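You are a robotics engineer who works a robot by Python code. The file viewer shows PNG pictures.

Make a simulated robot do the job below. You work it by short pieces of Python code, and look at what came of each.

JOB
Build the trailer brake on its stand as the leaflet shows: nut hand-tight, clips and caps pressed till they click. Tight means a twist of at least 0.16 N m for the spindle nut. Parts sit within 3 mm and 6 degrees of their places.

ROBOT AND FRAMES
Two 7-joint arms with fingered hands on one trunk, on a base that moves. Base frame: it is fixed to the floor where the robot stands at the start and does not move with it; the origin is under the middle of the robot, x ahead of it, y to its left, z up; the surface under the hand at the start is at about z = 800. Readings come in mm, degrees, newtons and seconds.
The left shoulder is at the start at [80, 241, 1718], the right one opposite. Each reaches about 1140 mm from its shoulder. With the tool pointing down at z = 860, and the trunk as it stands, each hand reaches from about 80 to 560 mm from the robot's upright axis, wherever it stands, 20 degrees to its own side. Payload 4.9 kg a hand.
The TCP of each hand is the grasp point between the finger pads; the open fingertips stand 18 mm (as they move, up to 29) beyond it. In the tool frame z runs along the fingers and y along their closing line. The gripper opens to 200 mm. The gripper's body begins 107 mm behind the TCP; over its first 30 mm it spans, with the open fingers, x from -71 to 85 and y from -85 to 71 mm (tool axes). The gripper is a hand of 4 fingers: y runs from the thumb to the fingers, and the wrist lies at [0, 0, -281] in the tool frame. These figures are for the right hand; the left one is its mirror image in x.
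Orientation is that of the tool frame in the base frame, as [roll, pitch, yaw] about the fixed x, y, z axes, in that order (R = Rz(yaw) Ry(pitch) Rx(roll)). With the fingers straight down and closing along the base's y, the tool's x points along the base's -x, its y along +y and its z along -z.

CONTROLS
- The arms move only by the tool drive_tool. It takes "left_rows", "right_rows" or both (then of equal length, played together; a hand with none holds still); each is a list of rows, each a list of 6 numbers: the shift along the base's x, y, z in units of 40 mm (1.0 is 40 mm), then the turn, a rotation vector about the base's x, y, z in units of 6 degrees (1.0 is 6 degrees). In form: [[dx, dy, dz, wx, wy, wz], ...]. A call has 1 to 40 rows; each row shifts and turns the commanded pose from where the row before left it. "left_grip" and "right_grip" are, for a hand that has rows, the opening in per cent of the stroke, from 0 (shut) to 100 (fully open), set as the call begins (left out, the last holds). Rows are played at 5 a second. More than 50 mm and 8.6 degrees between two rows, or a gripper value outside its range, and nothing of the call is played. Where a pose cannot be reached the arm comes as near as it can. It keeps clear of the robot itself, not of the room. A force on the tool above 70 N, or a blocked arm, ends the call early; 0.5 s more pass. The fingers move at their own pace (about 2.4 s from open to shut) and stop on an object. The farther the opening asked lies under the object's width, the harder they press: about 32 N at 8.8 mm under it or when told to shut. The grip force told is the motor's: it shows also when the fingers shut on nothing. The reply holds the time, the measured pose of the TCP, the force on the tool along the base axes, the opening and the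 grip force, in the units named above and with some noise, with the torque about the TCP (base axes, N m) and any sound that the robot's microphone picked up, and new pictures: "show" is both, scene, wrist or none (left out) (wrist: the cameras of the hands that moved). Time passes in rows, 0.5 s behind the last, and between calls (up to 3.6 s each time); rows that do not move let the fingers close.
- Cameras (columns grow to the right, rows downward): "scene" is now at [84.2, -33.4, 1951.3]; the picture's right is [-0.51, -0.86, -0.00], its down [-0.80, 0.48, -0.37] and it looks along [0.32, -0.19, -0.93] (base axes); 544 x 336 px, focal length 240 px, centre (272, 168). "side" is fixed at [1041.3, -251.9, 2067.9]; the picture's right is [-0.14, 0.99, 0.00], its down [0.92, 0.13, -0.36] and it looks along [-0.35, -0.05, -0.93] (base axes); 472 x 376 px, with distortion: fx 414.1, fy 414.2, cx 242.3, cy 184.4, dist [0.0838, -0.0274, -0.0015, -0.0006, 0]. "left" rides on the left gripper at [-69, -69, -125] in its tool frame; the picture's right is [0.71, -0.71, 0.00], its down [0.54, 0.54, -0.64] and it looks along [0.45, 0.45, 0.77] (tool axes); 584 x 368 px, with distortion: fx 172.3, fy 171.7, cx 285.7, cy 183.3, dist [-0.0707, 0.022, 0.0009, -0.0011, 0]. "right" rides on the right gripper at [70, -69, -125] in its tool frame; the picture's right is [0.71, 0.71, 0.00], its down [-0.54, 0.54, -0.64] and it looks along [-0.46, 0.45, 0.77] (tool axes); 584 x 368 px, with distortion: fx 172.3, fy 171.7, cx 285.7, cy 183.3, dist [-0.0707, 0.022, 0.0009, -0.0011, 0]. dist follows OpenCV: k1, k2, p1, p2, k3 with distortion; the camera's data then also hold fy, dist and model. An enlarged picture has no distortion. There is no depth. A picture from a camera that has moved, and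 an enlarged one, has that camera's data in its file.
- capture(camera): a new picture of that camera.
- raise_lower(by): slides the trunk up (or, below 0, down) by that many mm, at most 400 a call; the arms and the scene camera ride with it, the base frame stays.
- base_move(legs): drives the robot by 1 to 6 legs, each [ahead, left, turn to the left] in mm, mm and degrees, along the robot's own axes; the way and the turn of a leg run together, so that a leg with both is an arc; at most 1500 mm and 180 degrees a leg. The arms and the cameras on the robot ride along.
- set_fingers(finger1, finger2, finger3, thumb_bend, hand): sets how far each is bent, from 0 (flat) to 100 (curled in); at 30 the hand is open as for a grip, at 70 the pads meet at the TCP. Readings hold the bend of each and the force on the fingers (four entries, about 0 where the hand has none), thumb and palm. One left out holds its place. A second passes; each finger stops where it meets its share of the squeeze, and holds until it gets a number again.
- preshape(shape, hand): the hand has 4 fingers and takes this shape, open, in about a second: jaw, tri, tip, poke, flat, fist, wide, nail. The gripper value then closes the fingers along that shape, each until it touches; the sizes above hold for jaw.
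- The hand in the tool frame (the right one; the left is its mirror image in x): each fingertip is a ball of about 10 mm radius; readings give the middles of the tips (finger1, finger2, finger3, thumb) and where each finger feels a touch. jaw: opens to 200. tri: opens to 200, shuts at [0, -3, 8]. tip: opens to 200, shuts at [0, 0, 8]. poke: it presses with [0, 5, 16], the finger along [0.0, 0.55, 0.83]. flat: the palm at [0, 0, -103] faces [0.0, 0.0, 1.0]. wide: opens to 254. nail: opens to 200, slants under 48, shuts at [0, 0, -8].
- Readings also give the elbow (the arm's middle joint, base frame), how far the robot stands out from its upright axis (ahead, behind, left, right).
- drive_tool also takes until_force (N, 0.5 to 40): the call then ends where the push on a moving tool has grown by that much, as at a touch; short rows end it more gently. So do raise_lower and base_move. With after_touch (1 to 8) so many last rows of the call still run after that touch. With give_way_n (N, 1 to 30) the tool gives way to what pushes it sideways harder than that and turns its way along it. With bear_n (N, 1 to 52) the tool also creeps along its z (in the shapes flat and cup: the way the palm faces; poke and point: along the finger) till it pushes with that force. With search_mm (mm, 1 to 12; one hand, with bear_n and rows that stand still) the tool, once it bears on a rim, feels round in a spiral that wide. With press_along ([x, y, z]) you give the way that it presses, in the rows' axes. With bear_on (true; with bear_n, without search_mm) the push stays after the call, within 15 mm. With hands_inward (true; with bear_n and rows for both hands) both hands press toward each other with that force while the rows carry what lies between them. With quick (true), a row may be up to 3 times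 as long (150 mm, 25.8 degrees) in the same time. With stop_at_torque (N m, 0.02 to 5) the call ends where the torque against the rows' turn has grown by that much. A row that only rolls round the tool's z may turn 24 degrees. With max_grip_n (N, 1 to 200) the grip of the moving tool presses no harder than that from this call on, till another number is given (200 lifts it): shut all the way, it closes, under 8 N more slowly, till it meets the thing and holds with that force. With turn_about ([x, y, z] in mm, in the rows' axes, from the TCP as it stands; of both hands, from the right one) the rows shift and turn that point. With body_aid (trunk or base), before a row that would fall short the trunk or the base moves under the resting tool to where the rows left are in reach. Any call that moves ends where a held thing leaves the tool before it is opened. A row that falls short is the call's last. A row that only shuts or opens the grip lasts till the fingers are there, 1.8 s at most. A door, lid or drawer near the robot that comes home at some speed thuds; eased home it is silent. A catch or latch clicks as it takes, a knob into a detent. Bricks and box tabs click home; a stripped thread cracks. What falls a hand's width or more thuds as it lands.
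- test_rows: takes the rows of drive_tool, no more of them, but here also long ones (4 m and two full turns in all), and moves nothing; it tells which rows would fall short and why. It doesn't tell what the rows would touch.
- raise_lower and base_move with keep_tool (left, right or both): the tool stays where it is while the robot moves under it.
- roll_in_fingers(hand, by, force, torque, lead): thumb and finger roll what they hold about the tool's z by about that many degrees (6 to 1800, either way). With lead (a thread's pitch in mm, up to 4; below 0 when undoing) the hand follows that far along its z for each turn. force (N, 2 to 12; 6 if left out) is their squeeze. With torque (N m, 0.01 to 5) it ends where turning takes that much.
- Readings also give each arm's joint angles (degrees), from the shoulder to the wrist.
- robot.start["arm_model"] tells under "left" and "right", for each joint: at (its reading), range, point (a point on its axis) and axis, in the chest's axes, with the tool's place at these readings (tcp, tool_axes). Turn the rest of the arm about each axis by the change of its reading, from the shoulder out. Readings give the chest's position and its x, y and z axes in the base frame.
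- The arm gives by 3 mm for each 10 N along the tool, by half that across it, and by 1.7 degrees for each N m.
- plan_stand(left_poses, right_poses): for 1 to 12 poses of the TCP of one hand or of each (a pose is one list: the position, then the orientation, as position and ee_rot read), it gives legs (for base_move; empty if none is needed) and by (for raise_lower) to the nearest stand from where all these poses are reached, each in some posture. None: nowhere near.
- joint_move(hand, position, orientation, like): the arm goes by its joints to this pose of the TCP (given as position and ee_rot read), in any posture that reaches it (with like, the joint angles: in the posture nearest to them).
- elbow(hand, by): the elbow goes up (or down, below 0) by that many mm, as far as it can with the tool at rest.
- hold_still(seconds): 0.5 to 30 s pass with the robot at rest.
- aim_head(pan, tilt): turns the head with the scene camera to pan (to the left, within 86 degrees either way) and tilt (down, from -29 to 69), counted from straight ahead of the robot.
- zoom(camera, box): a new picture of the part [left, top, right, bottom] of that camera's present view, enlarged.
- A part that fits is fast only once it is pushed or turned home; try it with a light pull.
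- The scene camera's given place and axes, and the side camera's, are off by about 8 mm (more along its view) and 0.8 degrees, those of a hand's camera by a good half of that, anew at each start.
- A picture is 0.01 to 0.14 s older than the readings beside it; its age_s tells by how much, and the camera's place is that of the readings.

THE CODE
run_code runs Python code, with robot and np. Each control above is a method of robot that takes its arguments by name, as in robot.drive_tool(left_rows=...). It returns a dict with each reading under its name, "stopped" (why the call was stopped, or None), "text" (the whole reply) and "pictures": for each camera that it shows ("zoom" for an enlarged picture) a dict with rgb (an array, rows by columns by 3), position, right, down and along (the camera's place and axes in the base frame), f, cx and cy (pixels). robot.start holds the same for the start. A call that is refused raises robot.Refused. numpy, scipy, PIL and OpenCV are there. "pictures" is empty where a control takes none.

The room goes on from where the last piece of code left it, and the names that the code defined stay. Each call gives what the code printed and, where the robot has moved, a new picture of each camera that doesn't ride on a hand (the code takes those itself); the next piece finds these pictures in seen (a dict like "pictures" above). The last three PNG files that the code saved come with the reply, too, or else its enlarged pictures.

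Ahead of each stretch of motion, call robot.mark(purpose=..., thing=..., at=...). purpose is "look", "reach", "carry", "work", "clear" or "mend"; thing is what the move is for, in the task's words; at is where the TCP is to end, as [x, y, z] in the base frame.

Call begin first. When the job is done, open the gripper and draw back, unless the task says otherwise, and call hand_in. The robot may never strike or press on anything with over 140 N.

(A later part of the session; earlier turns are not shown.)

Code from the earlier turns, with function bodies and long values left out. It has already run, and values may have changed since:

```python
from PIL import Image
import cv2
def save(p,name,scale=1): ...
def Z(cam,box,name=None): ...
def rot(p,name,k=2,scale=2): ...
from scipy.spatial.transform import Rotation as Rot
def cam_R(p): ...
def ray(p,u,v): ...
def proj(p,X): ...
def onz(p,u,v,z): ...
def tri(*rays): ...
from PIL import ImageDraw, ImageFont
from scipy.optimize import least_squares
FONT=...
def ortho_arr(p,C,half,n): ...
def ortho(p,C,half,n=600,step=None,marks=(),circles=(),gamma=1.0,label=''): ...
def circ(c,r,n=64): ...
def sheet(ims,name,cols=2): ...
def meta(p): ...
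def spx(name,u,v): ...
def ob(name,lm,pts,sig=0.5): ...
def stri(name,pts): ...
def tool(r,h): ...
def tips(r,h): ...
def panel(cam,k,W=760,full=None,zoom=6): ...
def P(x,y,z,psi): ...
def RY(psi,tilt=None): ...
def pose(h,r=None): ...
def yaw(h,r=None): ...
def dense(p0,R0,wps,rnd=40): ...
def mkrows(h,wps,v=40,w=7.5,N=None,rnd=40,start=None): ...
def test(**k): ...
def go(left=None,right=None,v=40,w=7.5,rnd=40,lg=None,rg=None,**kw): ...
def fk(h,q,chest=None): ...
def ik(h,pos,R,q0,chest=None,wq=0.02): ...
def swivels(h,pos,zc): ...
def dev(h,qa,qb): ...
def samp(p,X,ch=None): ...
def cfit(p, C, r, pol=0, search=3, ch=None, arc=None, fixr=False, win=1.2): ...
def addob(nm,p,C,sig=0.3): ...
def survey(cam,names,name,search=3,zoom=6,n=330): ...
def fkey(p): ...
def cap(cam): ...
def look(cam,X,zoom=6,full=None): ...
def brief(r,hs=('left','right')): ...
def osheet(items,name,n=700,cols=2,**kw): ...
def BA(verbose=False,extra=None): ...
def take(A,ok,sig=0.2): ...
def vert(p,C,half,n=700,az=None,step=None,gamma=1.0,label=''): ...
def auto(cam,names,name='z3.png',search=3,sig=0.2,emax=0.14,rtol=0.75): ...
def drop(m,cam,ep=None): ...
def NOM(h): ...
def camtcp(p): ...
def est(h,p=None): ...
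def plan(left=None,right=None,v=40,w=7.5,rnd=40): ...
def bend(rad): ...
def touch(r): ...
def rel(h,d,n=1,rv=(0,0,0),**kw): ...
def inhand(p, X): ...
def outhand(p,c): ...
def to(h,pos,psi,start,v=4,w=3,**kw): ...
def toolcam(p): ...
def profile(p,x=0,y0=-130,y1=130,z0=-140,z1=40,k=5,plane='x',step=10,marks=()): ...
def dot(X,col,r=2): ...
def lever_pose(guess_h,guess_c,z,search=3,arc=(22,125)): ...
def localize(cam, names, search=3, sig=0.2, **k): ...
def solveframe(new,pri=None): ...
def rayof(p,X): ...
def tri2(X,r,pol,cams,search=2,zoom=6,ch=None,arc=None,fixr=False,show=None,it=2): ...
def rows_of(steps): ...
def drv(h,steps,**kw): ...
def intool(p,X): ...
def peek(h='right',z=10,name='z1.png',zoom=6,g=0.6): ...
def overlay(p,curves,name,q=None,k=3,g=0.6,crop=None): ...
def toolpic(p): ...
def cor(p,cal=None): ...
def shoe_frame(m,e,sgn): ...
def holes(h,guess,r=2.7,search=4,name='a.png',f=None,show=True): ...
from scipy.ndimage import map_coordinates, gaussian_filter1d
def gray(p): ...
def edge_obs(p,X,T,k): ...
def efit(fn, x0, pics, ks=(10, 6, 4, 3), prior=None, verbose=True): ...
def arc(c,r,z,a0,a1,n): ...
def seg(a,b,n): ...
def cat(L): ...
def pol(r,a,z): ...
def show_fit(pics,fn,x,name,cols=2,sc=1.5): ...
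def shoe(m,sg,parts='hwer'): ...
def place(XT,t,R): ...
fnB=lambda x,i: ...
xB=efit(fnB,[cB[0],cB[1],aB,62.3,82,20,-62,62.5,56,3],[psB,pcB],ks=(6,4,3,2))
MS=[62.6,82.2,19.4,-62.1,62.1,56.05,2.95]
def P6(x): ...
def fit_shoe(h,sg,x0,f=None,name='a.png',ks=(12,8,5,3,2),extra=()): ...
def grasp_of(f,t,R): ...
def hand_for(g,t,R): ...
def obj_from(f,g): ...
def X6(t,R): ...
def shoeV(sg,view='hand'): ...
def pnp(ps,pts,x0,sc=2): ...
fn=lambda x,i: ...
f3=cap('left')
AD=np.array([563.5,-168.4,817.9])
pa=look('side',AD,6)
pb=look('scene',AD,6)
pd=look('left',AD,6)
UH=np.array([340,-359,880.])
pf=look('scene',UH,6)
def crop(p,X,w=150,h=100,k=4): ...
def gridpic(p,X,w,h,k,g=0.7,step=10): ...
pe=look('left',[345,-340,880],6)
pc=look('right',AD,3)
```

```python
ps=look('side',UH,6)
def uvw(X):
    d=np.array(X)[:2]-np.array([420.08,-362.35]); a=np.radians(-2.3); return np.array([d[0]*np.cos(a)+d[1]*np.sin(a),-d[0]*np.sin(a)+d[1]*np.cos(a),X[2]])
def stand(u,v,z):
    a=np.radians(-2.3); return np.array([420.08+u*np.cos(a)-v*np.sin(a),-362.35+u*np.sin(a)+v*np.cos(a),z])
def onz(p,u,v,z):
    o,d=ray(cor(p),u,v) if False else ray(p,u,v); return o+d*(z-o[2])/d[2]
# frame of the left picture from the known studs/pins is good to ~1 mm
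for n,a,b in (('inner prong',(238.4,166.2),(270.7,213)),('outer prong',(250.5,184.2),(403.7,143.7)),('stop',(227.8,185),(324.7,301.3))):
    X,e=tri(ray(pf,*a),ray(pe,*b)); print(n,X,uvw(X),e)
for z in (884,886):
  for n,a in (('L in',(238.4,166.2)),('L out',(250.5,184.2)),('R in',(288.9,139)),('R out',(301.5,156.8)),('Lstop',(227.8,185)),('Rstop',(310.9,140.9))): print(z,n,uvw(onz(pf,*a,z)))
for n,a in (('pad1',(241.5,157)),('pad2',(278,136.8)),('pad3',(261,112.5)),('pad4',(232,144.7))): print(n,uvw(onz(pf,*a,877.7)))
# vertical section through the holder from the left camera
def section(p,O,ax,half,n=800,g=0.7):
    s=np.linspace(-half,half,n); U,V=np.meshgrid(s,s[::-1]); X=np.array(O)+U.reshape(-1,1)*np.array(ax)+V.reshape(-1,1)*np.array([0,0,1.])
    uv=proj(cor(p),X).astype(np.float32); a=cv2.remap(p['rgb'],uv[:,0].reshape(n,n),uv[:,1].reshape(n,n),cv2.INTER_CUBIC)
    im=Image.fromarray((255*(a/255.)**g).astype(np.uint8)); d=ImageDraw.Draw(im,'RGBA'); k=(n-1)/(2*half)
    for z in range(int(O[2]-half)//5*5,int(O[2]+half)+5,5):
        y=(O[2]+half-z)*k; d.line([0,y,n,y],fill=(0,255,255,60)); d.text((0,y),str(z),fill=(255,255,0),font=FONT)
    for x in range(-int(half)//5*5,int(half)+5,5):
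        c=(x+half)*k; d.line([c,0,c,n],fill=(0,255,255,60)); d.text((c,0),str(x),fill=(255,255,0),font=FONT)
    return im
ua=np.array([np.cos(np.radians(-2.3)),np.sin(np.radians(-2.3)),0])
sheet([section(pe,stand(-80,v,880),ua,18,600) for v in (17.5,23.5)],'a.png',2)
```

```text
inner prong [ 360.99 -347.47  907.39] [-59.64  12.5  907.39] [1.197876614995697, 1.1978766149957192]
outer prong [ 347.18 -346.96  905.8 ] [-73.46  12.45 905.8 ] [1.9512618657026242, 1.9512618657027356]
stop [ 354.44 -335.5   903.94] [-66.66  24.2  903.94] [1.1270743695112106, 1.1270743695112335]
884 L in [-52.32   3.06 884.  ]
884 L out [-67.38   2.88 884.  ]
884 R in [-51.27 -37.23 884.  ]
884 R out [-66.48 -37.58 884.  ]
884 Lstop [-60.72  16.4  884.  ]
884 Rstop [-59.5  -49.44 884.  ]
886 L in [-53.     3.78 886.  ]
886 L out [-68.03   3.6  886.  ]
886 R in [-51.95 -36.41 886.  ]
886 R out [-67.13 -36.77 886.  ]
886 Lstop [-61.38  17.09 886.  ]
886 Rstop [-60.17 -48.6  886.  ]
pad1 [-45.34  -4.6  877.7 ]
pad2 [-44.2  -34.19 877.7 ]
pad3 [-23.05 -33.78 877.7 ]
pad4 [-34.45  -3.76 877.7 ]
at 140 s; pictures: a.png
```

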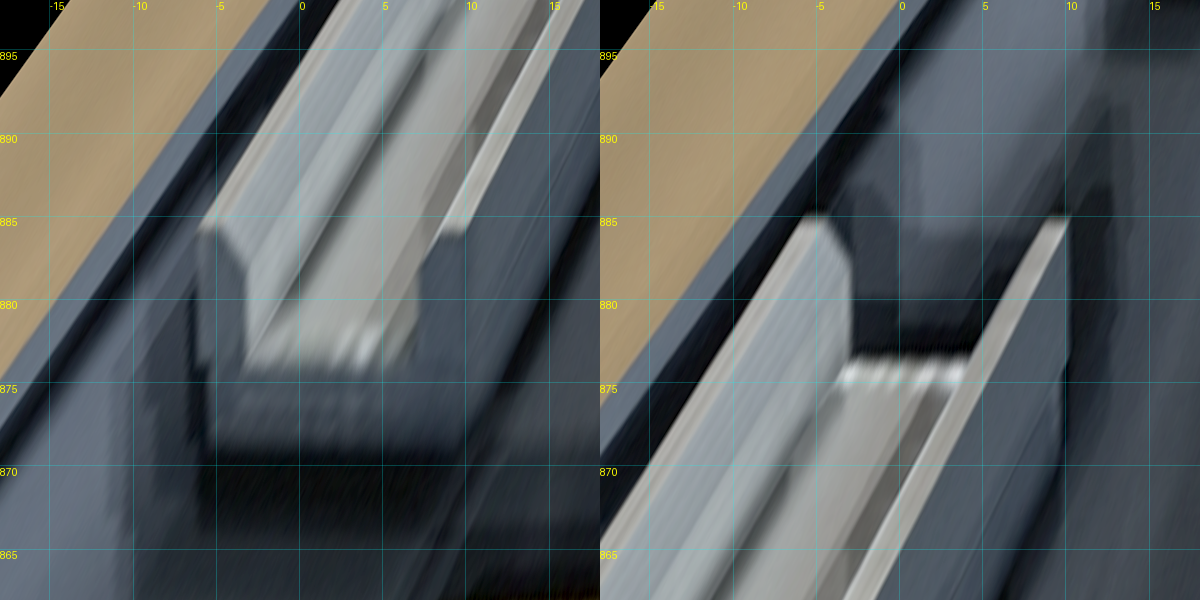

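```python
def cray(p,u,v): return ray(cor(p),u,v)
def onz(p,u,v,z):
    o,d=cray(p,u,v); return o+d*(z-o[2])/d[2]
for n,a,b in (('inner prong',(238.4,166.2),(270.7,213)),('outer prong',(250.5,184.2),(403.7,143.7)),('stop',(227.8,185),(324.7,301.3))):
    X,e=tri(cray(pf,*a),cray(pe,*b)); print(n,X,uvw(X),e)
for z in (884,):
  for n,a in (('L in',(238.4,166.2)),('L out',(250.5,184.2)),('R in',(288.9,139)),('R out',(301.5,156.8)),('Lstop',(227.8,185)),('Rstop',(310.9,140.9))): print(z,n,uvw(onz(pf,*a,z)))
for n,a in (('pad1',(241.5,157)),('pad2',(278,136.8)),('pad3',(261,112.5)),('pad4',(232,144.7))): print(n,uvw(onz(pf,*a,877.7)))
osheet([(ps,stand(-70,0,884),45),(pf,stand(-70,0,884),45),(pa,[563.5,-168.4,817],45),(pc,[563.5,-168.4,817],45)],'a.png',n=600,gamma=0.8)
```

```text
inner prong [ 351.06 -339.25  885.58] [-69.89  20.31 885.58] [0.4248669107236348, 0.4248669107234982]
outer prong [ 336.27 -338.55  885.45] [-84.7   20.41 885.45] [0.23296330528168369, 0.2329633052817137]
stop [ 344.29 -326.09  883.51] [-77.18  33.19 883.51] [0.14372942228759122, 0.1437294222874514]
884 L in [-69.15  20.12 884.  ]
884 L out [-84.14  20.11 884.  ]
884 R in [-68.86 -19.87 884.  ]
884 R out [-83.99 -20.06 884.  ]
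884 Lstop [-77.25  33.47 884.  ]
884 Rstop [-77.27 -31.9  884.  ]
pad1 [-62.4   12.52 877.7 ]
pad2 [-61.83 -16.86 877.7 ]
pad3 [-40.79 -16.69 877.7 ]
pad4 [-51.55  13.23 877.7 ]
at 140 s; pictures: a.png
```

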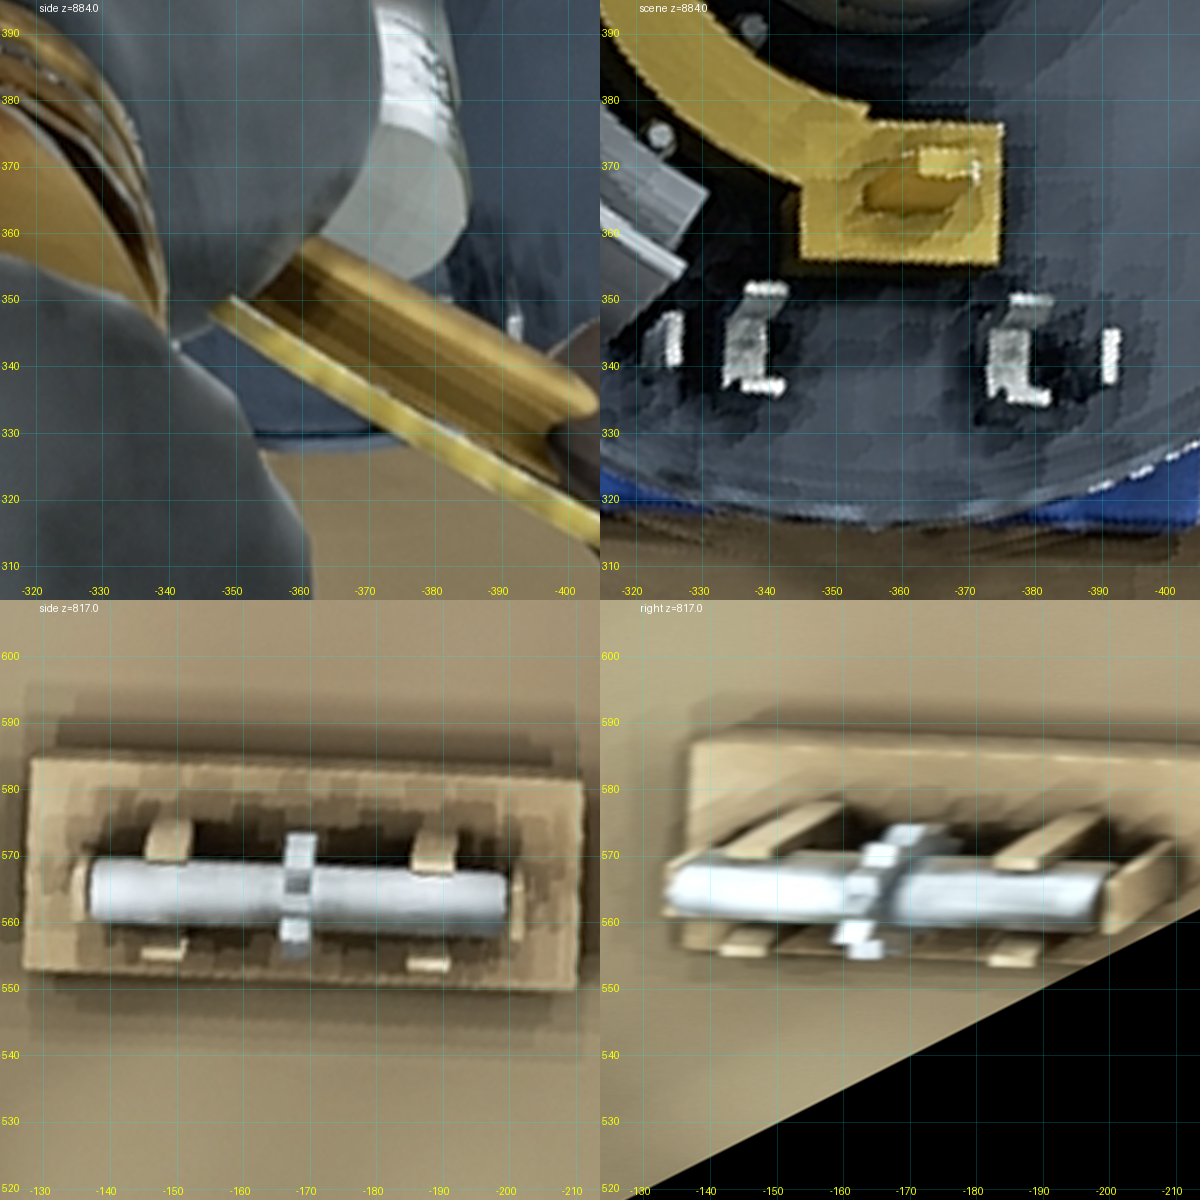

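```python
cur=est('left')
wp=[(cur[0]+[0,0,55],cur[1]),([563.5,-168.4,1045],120)]
test(left=wp,rnd=25)
robot.mark(purpose='clear',thing='left brake shoe',at=[563.5,-168.4,1045])
r=drv('left',[[0,0,0]]*2,left_grip=13)
r=go(left=wp,rnd=25)
ps=look('side',[420,-340,882],6); save(ps,'a.png',2)
pf=look('scene',[420,-340,882],6); save(pf,'b.png',2)
```

```text
8 rows: every row is in reach
left fingertips at the last pose, as now bent (base frame): [[567.0, -178.0, 1040.0], [572.0, -161.0, 1038.0], [561.0, -158.0, 1038.0], [553.0, -175.0, 1040.0]]
  > left joints allow a turn about the tool's z of: [270.0, -100.0]
t=141.5 left [465.9, -290.7, 903.5] [-177.4, -1.9, 106.9] F [-0.8, 0.8, 4.2] T [-0.06, -0.03, -0.01] w 27.9 g 0.2
    bend [65.0, 65.0, 65.0, 64.0] ff [4.6, 0.0, 0.0, 0.1, 0.0, 0.0] tips [[-23.4, 1.5, 6.9], [0.0, 21.9, 8.0], [22.7, -0.6, 8.0], [0.0, -23.1, 8.0]] j [-40.3, 30.2, -21.0, 71.7, 12.6, -102.3, 77.8] el [266.1, 64.4, 1150.9]
left_touch: [[-20.7, 6.5, 18.1], -, -, -]
  > left joints allow a turn about the tool's z of: [290.0, -80.0]
t=143.9 left [564.0, -166.9, 1042.4] [-179.9, -0.4, 119.9] F [0.3, 0.1, -0.8] T [0.02, -0.01, 0.01] w 27.0 g 0.0
    bend [65.0, 65.0, 65.0, 64.0] ff [0.1, 0.0, 0.0, 0.0, 0.0, 0.0] tips [[-23.1, 0.3, 7.8], [-0.2, 23.1, 7.5], [22.7, -0.6, 8.0], [0.0, -23.1, 8.0]] j [-8.0, 37.4, -47.8, 91.5, 29.8, -115.6, 92.8] el [368.9, 169.5, 1180.7]
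at 144 s; pictures: scene, side, a.png, b.png
```

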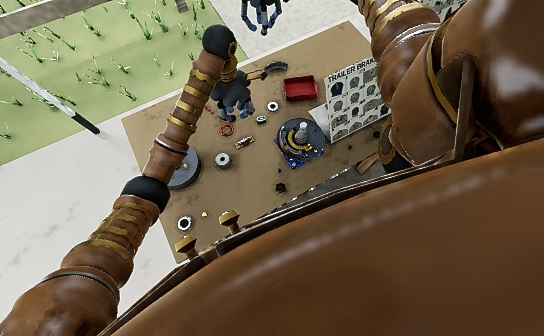

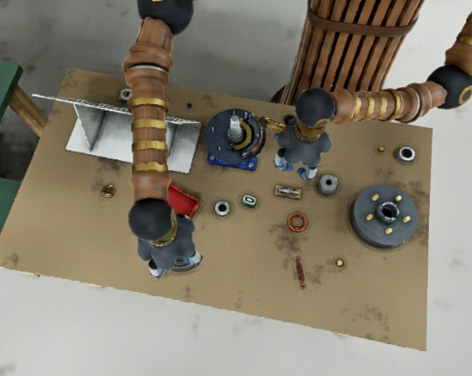

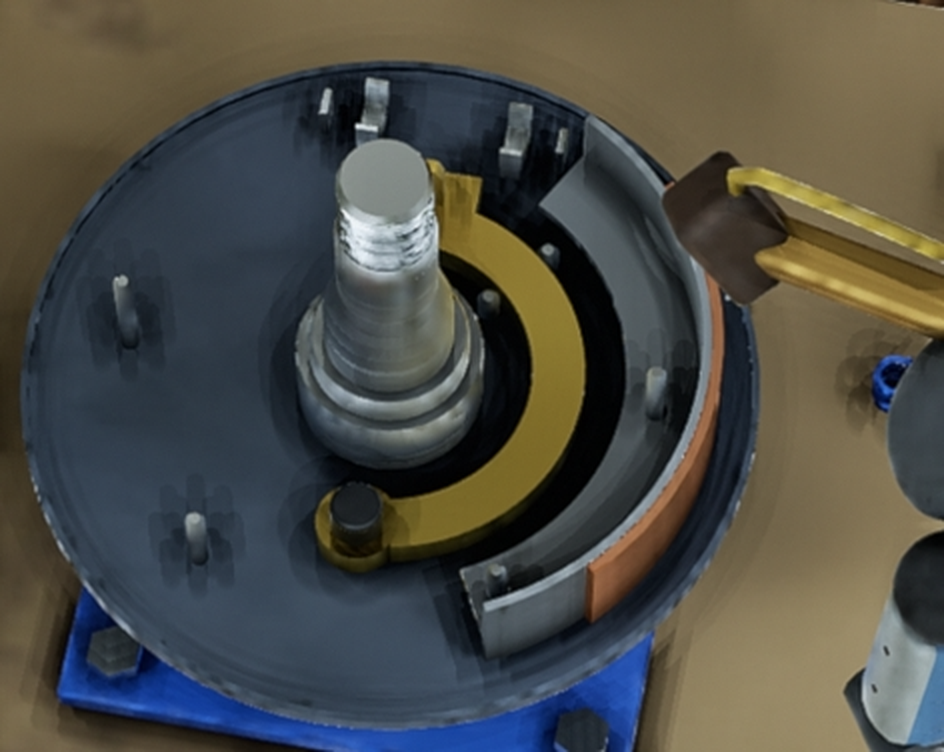

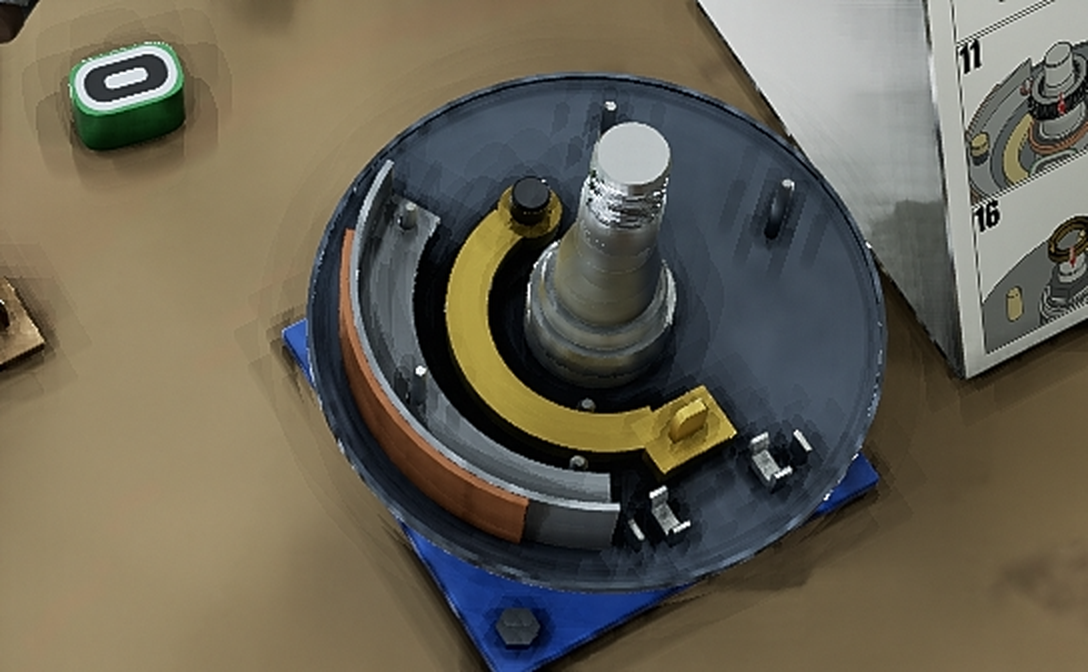

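```python
MA=cat([arc((0,0),62.6,0,-61,61,50),arc((0,0),82.2,19.4,-61,61,40),arc((0,0),85,19.4,-61,61,40),seg(pol(62.6,62.1,0),pol(76,62.1,0),10),seg(pol(62.6,-62.1,0),pol(76,-62.1,0),10)])
fn=lambda x,i: place(MA,*P6(x))
x=efit(fn,[420.08,-362.35,881.7,0,0,87.5],[ps,pf],ks=(3,2.5,2))
cB=xB[:2]; aB=xB[2]; gang=-28
GB=np.r_[cB+85.3*np.array([np.cos(np.radians(aB+gang)),np.sin(np.radians(aB+gang))]),833.0]; psiB=aB+gang+135
print(GB,psiB)
robot.mark(purpose='reach',thing='right brake shoe (trunk down)',at=[float(v) for v in GB])
r=brief(robot.raise_lower(by=-185)); print(r['chest position'])
test(right=[(GB+[0,0,28],psiB),(GB,psiB)],rnd=5)
```

```text
efit [ 420.41 -361.74  882.38   -0.11    0.21   87.41] med px 0.22 n 297
[ 849.37 -521.69  833.  ] 105.84834440925125
t=146.7 left [563.8, -167.9, 858.0] [-179.9, -0.4, 119.9] F [-0.5, -0.5, 0.0] T [0.02, 0.03, -0.02] w 27.0 g 0.0
    bend [65.0, 65.0, 65.0, 64.0] ff [0.1, 0.0, 0.0, 0.0, 0.0, 0.0] tips [[-23.1, 0.3, 7.8], [-0.2, 23.1, 7.5], [22.7, -0.6, 8.0], [0.0, -23.1, 8.0]] j [-7.9, 37.5, -48.0, 91.3, 30.0, -115.5, 92.9] el [366.0, 169.4, 998.1]
t=146.7 right [852.8, -443.3, 880.5] [-179.8, 0.0, 161.8] F [-0.6, -0.2, -0.2] T [0.01, 0.01, 0.0] w 39.0 g 0.0
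    bend [62.0, 62.0, 62.0, 62.0] ff [0.1, 0.1, 0.0, 0.0, 0.0, 0.1] tips [[30.5, 0.2, 7.5], [0.8, 29.0, 8.2], [-29.0, 0.0, 8.7], [-0.1, -30.6, 7.7]] j [39.2, 79.2, -95.5, 50.3, 85.0, -78.9, -59.8] el [445.1, -482.0, 1248.7]
[2.6, -1.4, 1334.9]
11 rows: every row is in reach
right fingertips at the last pose, as now bent (base frame): [[840.0, -494.0, 825.0], [876.0, -515.0, 825.0], [856.0, -550.0, 825.0], [819.0, -531.0, 825.0]]
at 147 s; pictures: scene, side
```

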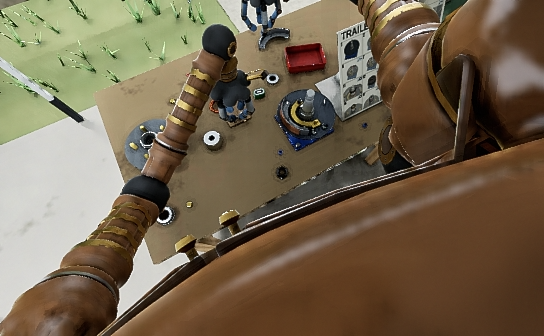

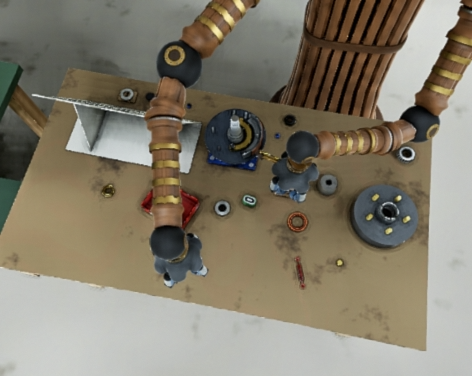

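```python
r=go(right=[(GB+[0,0,27],psiB)])
f=cap('right')
M=shoeV(1); fn=lambda x,i: place(M,np.array([x[0],x[1],x[2]]),Rot.from_euler('z',x[3],degrees=True))
pp=[look('right',np.r_[cB,812]+pol(72,aB+30,0),3,f),look('right',np.r_[cB,812]+pol(72,aB-35,0),3,f)]
x=efit(fn,[cB[0],cB[1],812.6,aB],pp,ks=(10,6,4,3,2),prior=[3,3,1.5,1]); show_fit(pp,fn,x,'a.png',cols=1,sc=1.5)
print(camtcp(f)[0], x[:3]-np.r_[cB,812.6])
```

```text
> right joints allow a turn about the tool's z of: [190.0, -150.0]
t=149.5 right [849.3, -522.5, 859.1] [-179.9, -0.1, 106.0] F [0.5, 0.4, -0.8] T [-0.03, 0.02, 0.01] w 39.0 g 0.1
    bend [62.0, 62.0, 62.0, 62.0] ff [0.0, 0.0, 0.0, 0.0, 0.0, 0.0] tips [[30.5, 0.2, 7.5], [0.8, 29.0, 8.2], [-29.0, 0.0, 8.7], [-0.1, -30.6, 7.7]] j [39.0, 76.5, -92.0, 38.4, 83.2, -78.3, -15.8] el [441.4, -480.8, 1231.8]
efit [ 774.54 -478.54  812.2    -1.45] med px 0.21 n 239
[ 848.06 -520.13  859.65] [-0.33  1.6  -0.4 ]
at 150 s; pictures: scene, side, a.png
```

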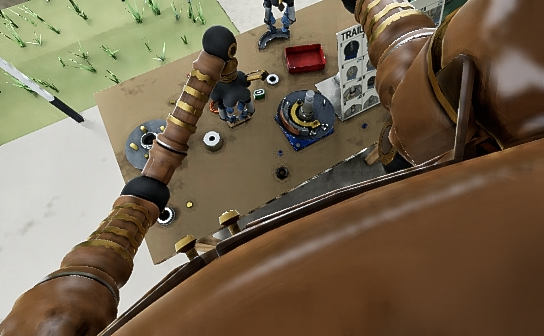

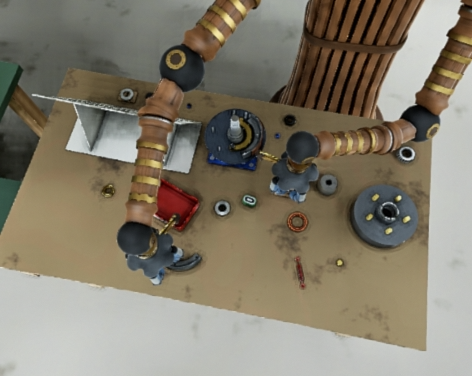

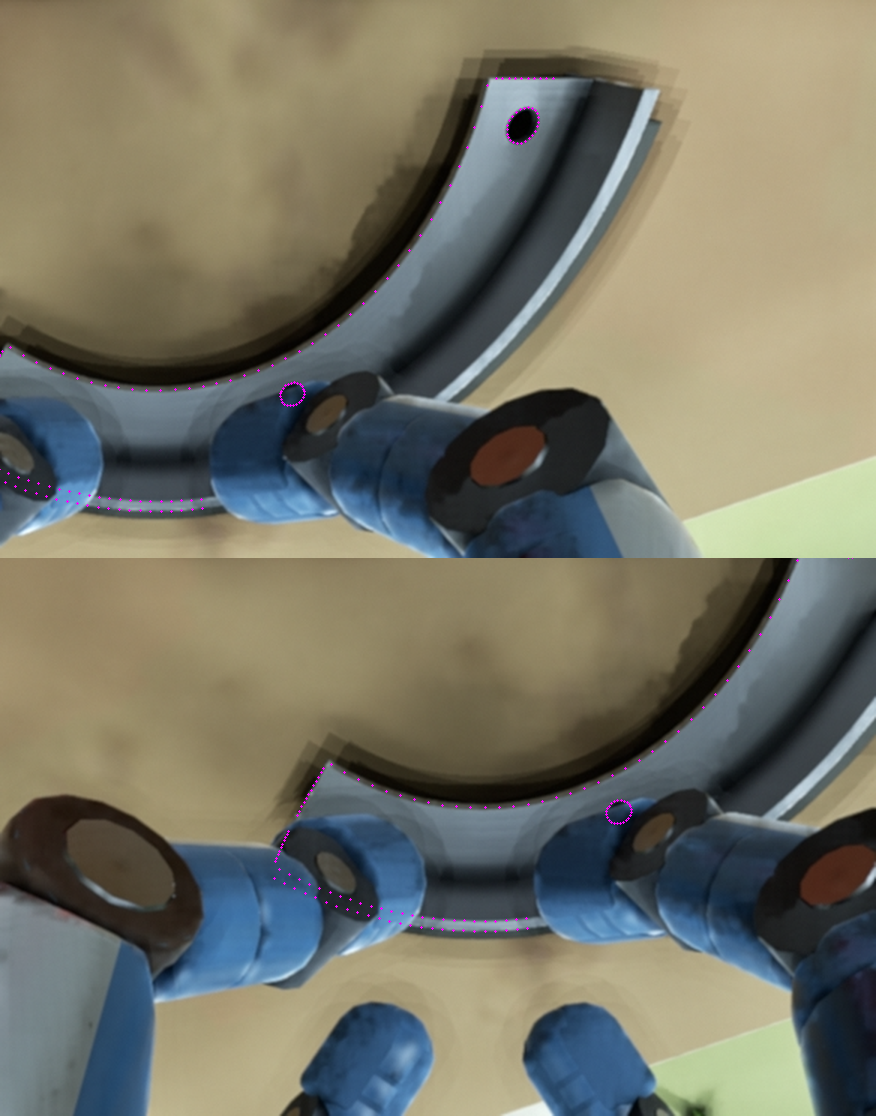

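```python
r=drv('right',[[0.4,-0.2,-5],[0.35,-0.15,-7],[0,0,-7],[0,0,-5],[0,0,-2.5]],until_force=4)
if r['stopped'] is None:
    r=drv('right',[[0,0,0]]*3,right_grip=0)
    print(camtcp(cap('right'))[0])
    robot.mark(purpose='carry',thing='right brake shoe',at=[377,-436,902])
    r=drv('right',[[0,0,3],[0,0,7],[0,0,10],[0,0,8]])
f1=cap('right'); th,Rh=camtcp(f1); print(th)
x0=np.array([th[0]-85.3*np.cos(np.radians(aB+gang)),th[1]-85.3*np.sin(np.radians(aB+gang)),th[2]-19,0,0,aB])
t,R=P6(x0); ps2=[look('right',t+R.apply(pol(70,-30,0)),3.5,f1),look('right',t+R.apply(pol(72,35,5)),3.5,f1)]
fn=lambda x,i: place(M,*P6(x)); show_fit(ps2,fn,x0,'a.png',cols=1,sc=2)
```

```text
> right joints allow a turn about the tool's z of: [190.0, -150.0]
t=151.2 right [848.7, -523.0, 833.4] [-179.9, -0.2, 106.1] F [-0.1, 0.8, -0.9] T [-0.03, 0.02, 0.01] w 39.0 g 0.1
    bend [62.0, 62.0, 62.0, 62.0] ff [0.0, 0.0, 0.0, 0.0, 0.0, 0.0] tips [[30.5, 0.2, 7.5], [0.8, 29.0, 8.2], [-29.0, 0.0, 8.7], [-0.1, -30.6, 7.7]] j [36.9, 74.7, -91.3, 33.5, 82.6, -76.6, -18.4] el [452.3, -465.6, 1220.1]
  > right joints allow a turn about the tool's z of: [190.0, -150.0]
t=153.1 right [848.5, -523.2, 833.0] [-179.9, -0.1, 106.0] F [0.5, 1.1, -0.1] T [-0.06, 0.0, -0.05] w 12.7 g 32.6
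    bend [71.0, 70.0, 70.0, 67.0] ff [28.3, 28.4, 28.6, 0.0, 28.2, 0.0] tips [[11.1, -3.1, 5.0], [-0.9, 11.5, 6.8], [-11.5, 2.0, 6.3], [0.4, -13.2, 6.5]] j [37.0, 74.7, -91.4, 33.9, 82.5, -76.6, -18.1] el [450.1, -465.4, 1217.7]
right_touch: [[6.5, 0.3, 5.0], [0.4, 5.8, 7.0], [-6.9, -1.1, 5.7], [-1.6, -9.5, 6.1]]
[ 849.8  -522.79  833.76]
  > right joints allow a turn about the tool's z of: [190.0, -150.0]
t=154.3 right [848.5, -524.1, 863.2] [-179.9, 0.0, 105.9] F [0.3, -0.8, -1.7] T [-0.04, -0.04, 0.02] w 12.7 g 31.8
    bend [71.0, 70.0, 70.0, 67.0] ff [29.7, 29.3, 31.0, 0.0, 28.2, 0.1] tips [[11.1, -3.1, 5.0], [-0.9, 11.5, 6.8], [-11.5, 2.0, 6.3], [0.4, -13.2, 6.5]] j [39.6, 77.7, -93.8, 39.5, 84.9, -78.1, -15.2] el [445.3, -486.0, 1235.3]
right_touch: [[6.2, -0.3, 5.4], [0.9, 5.7, 6.6], [-7.8, -1.3, 5.3], [-2.5, -8.0, 6.1]]
[ 847.87 -521.42  861.69]
at 154 s; pictures: scene, side, a.png
```

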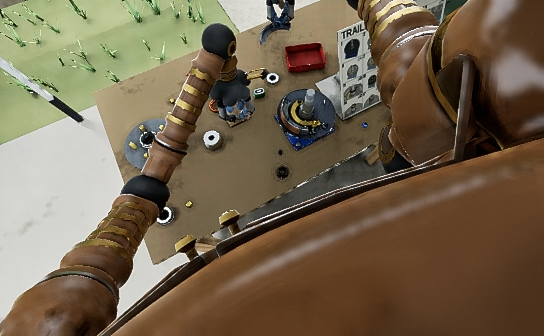

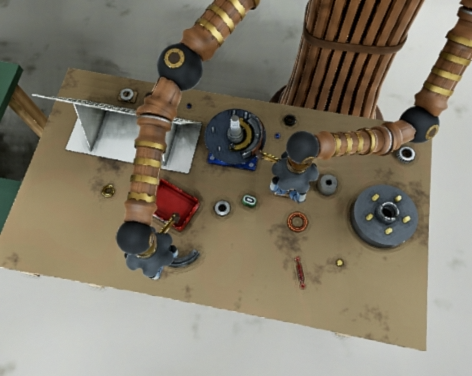

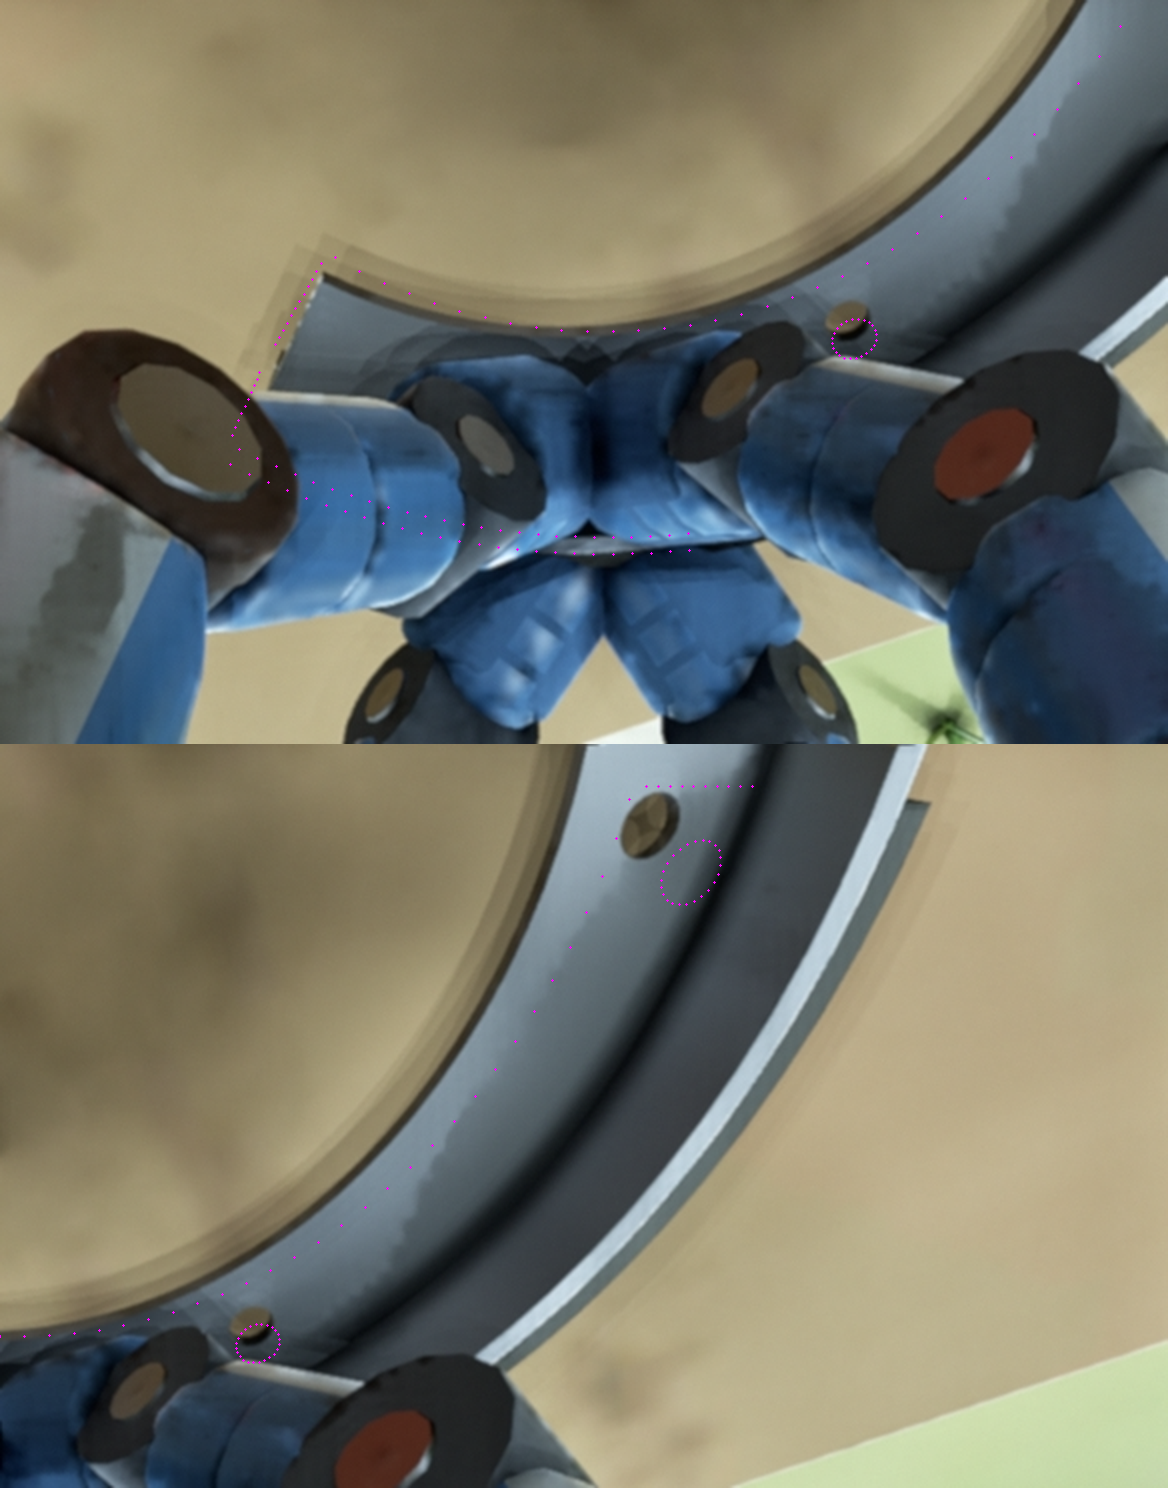

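```python
pts=[(0,pol(62.6,-62.1,0),(321,279)),(0,pol(71.8,0,0),(848,320)),(1,pol(71.8,0,0),(251,1324-744)),(1,pol(71.8,56.05,0),(650,825-744))]
def pnp(ps,pts,x0,sc=2,prior=None):
    def f(x):
        t,R=P6(x); o=[proj(cor(ps[i]),t+R.apply(X))[0]-(np.array(u)/sc-0.5) for i,X,u in pts]
        if prior is not None: o.append((x-x0)/np.array(prior))
        return np.concatenate(o)
    s=least_squares(f,x0); print('pnp',s.x,np.round(s.fun,1)); return s.x
x1=pnp(ps2,pts,x0,prior=[20,20,3,3,3,20])
def shoeVB():
    rin,rr,ht,a0,a1,ae,rh=MS
    return cat([arc(pol(71.8,0,0),rh,0,0,345,24),arc(pol(71.8,ae,0),rh,0,0,345,24),arc((0,0),rin,0,a0+1,a1-1,50),seg(pol(rin,a0,0),pol(76,a0,0),10),seg(pol(rin,a1,0),pol(80,a1,0),12),seg(pol(rr,a1,0),pol(rr,a1,ht),10),arc((0,0),rr,ht,20,a1-1,25),arc((0,0),85,ht,20,a1-1,25)])
MB=shoeVB(); fnS=lambda x,i: place(MB,*P6(x))
def shoe_pics(f,x):
    t,R=P6(x); return [look('right',t+R.apply(pol(70,-28,0)),3.5,f),look('right',t+R.apply(pol(72,42,5)),3.5,f)]
ps2=shoe_pics(f1,x1)
xB1=efit(fnS,x1,ps2,ks=(8,6,4,3,2,2)); show_fit(ps2,fnS,xB1,'a.png',cols=1,sc=2)
t,R=P6(xB1); print([t+R.apply(pol(71.8,q,0)) for q in (0,56,-62)])
gB=grasp_of(f1,t,R); tS=np.array([420.08,-362.35,882.2]); RSB=Rot.from_euler('z',-92.2,degrees=True)
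th,Rh=hand_for(gB,tS,RSB); print(th,Rh.as_euler('xyz',degrees=True), tS+RSB.apply([pol(71.8,0,0),pol(71.8,56.05,0)]))
```

```text
pnp [ 771.9  -484.81  842.85   -1.19    2.25    2.92] [ 0.1 -0.1 -0.2 -0.2  0.1  0.5 -0.  -0.1 -0.1 -0.2  0.1 -0.4  0.7  0.2]
efit [ 772.1  -484.69  839.56   -0.04   -0.27    2.87] med px 0.38 n 235
[array([ 843.81, -481.09,  839.89]), array([ 809.22, -423.23,  839.69]), array([ 808.94, -546.32,  839.78])]
[ 376.77 -434.67  903.95] [-179.61   -0.15   11.  ] [[ 417.32 -434.1   882.2 ]
 [ 478.06 -404.7   882.2 ]]
at 154 s; pictures: a.png
```

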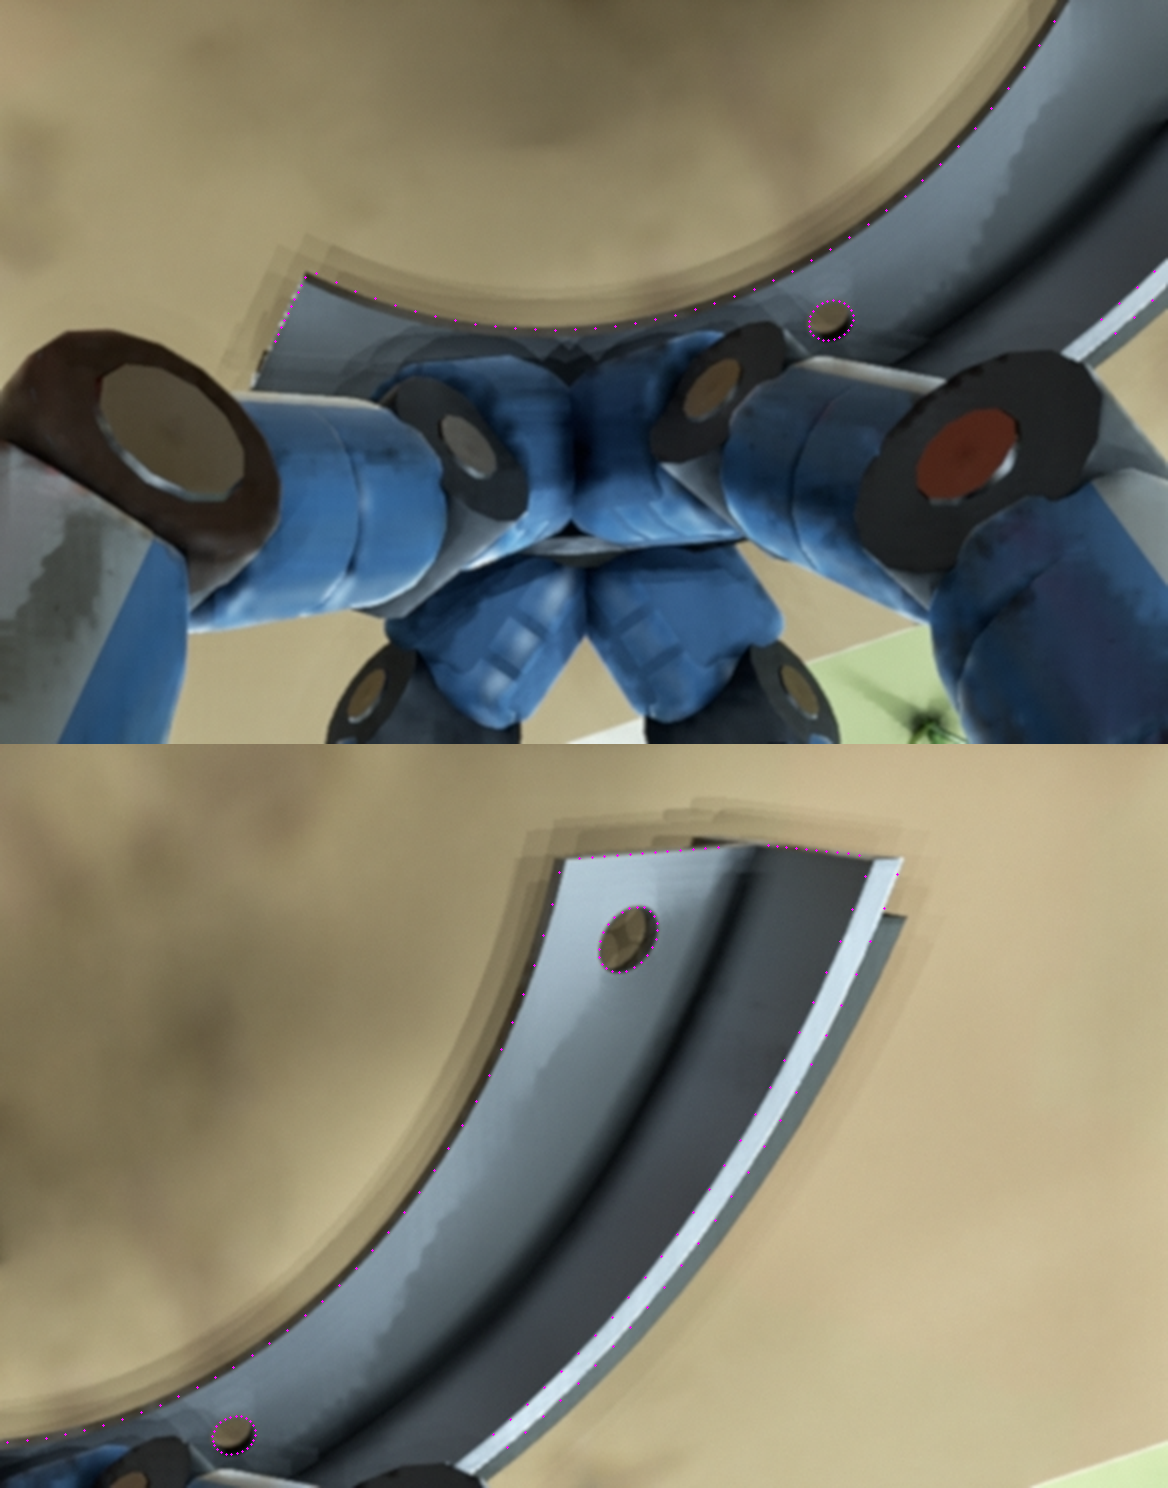

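```python
def edge_obs(p,X,T,k,B=None):
    q=cor(p); u=proj(q,X); u2=proj(q,X+T*0.3); t=u2-u; t/=np.linalg.norm(t,axis=1)[:,None]+1e-9; n=np.stack([-t[:,1],t[:,0]],1)
    s=np.arange(-k,k+.01,0.25); P=u[:,None]+n[:,None]*s[None,:,None]; g=gray(p); H,W=g.shape[:2]
    v=np.stack([map_coordinates(g[...,c],[P[...,1],P[...,0]],order=1,mode='nearest') for c in range(3)],-1)
    D=gaussian_filter1d(v,2,axis=1,order=1)*4; G=np.linalg.norm(D,axis=2)
    if B is not None:
        sg=np.sign(((proj(q,X+B*0.3)-u)*n).sum(1))*(np.linalg.norm(B,axis=1)>0.5)
        G=np.where(sg[:,None]==0,G,np.clip(D.sum(2)/1.73*sg[:,None],0,None))
    Gw=G*np.exp(-0.5*(s/(k*0.9))**2); i=Gw.argmax(1); m=G[np.arange(len(i)),i]
    w=np.clip(G-0.7*m[:,None],0,None)*(np.abs(s[None]-s[i][:,None])<2.5); e=(w*s).sum(1)/(w.sum(1)+1e-9)
    ok=(u[:,0]>k+2)&(u[:,0]<W-k-2)&(u[:,1]>k+2)&(u[:,1]<H-k-2)&(m>2)&(np.abs(e)<k-0.6)
    return u+n*e[:,None],n,ok,m
def efit(fn,x0,pics,ks=(10,6,4,3),prior=None,verbose=True):
    x=np.array(x0,float)
    for k in ks:
        ob_=[]
        for i,p in enumerate(pics):
            m=fn(x,i); ob_.append(edge_obs(p,m[0],m[1],k,m[2] if len(m)>2 else None))
        qs=[cor(p) for p in pics]
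        def res(y):
            o=[((proj(qs[i],fn(y,i)[0])-ob_[i][0])*ob_[i][1]).sum(1)[ob_[i][2]] for i in range(len(pics))]
            if prior is not None: o.append((y-np.array(x0))/np.array(prior)*0.5)
            return np.concatenate(o)
        s=least_squares(res,x,loss='cauchy',f_scale=max(0.5,k/8)); x=s.x
    if verbose: print('efit',np.round(x,2),'med px %.2f n %d'%(np.median(np.abs(s.fun)),len(s.fun)))
    return x
def sgn(XT,s):
    # s=+1: bright side is to the right of the tangent seen from above (outside of a CCW arc)
    X,T=XT[:2]; return X,T,s*np.cross(T,[0,0,1.])
def cat(L):
    L=[l if len(l)>2 else (l[0],l[1],0*l[0]) for l in L]; return tuple(np.vstack([l[k] for l in L]) for k in range(3))
def place(M,t,R): return (R.apply(M[0])+t,)+tuple(R.apply(m) for m in M[1:])
def shoeVB():
    rin,rr,ht,a0,a1,ae,rh=MS
    return cat([sgn(arc(pol(71.8,0,0),rh,0,0,345,24),1),sgn(arc(pol(71.8,ae,0),rh,0,0,345,24),1),sgn(arc((0,0),rin,0,a0+1,a1-1,50),1),seg(pol(rin,a0,0),pol(76,a0,0),10),seg(pol(rin,a1,0),pol(80,a1,0),12),seg(pol(rr,a1,0),pol(rr,a1,ht),10),sgn(arc((0,0),rr,ht,20,a1-1,25),1),sgn(arc((0,0),85,ht,20,a1-1,25),-1)])
MB=shoeVB()
print('check on table'); efit(fnS,[774.54,-478.54,812.2,0,0,-1.45],pp,ks=(6,4,3,2,2))
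xB1=efit(fnS,x1,ps2,ks=(8,6,4,3,2,2)); show_fit(ps2,fnS,xB1,'a.png',cols=1,sc=2)
t,R=P6(xB1); print([t+R.apply(pol(71.8,q,0)) for q in (0,56,-62)])
gB=grasp_of(f1,t,R)
th,Rh=hand_for(gB,tS,RSB); print(th,Rh.as_euler('xyz',degrees=True))
```

```text
check on table
efit [ 774.71 -478.55  809.8     1.23   -1.61   -1.43] med px 0.23 n 252
efit [ 772.08 -484.14  842.37   -2.79    1.69    2.56] med px 0.40 n 216
[array([ 843.77, -480.99,  840.1 ]), array([ 809.47, -422.98,  838.29]), array([ 808.62, -545.92,  844.3 ])]
[ 375.74 -434.13  901.91] [177.75  -2.24  11.36]
at 154 s; pictures: a.png
```

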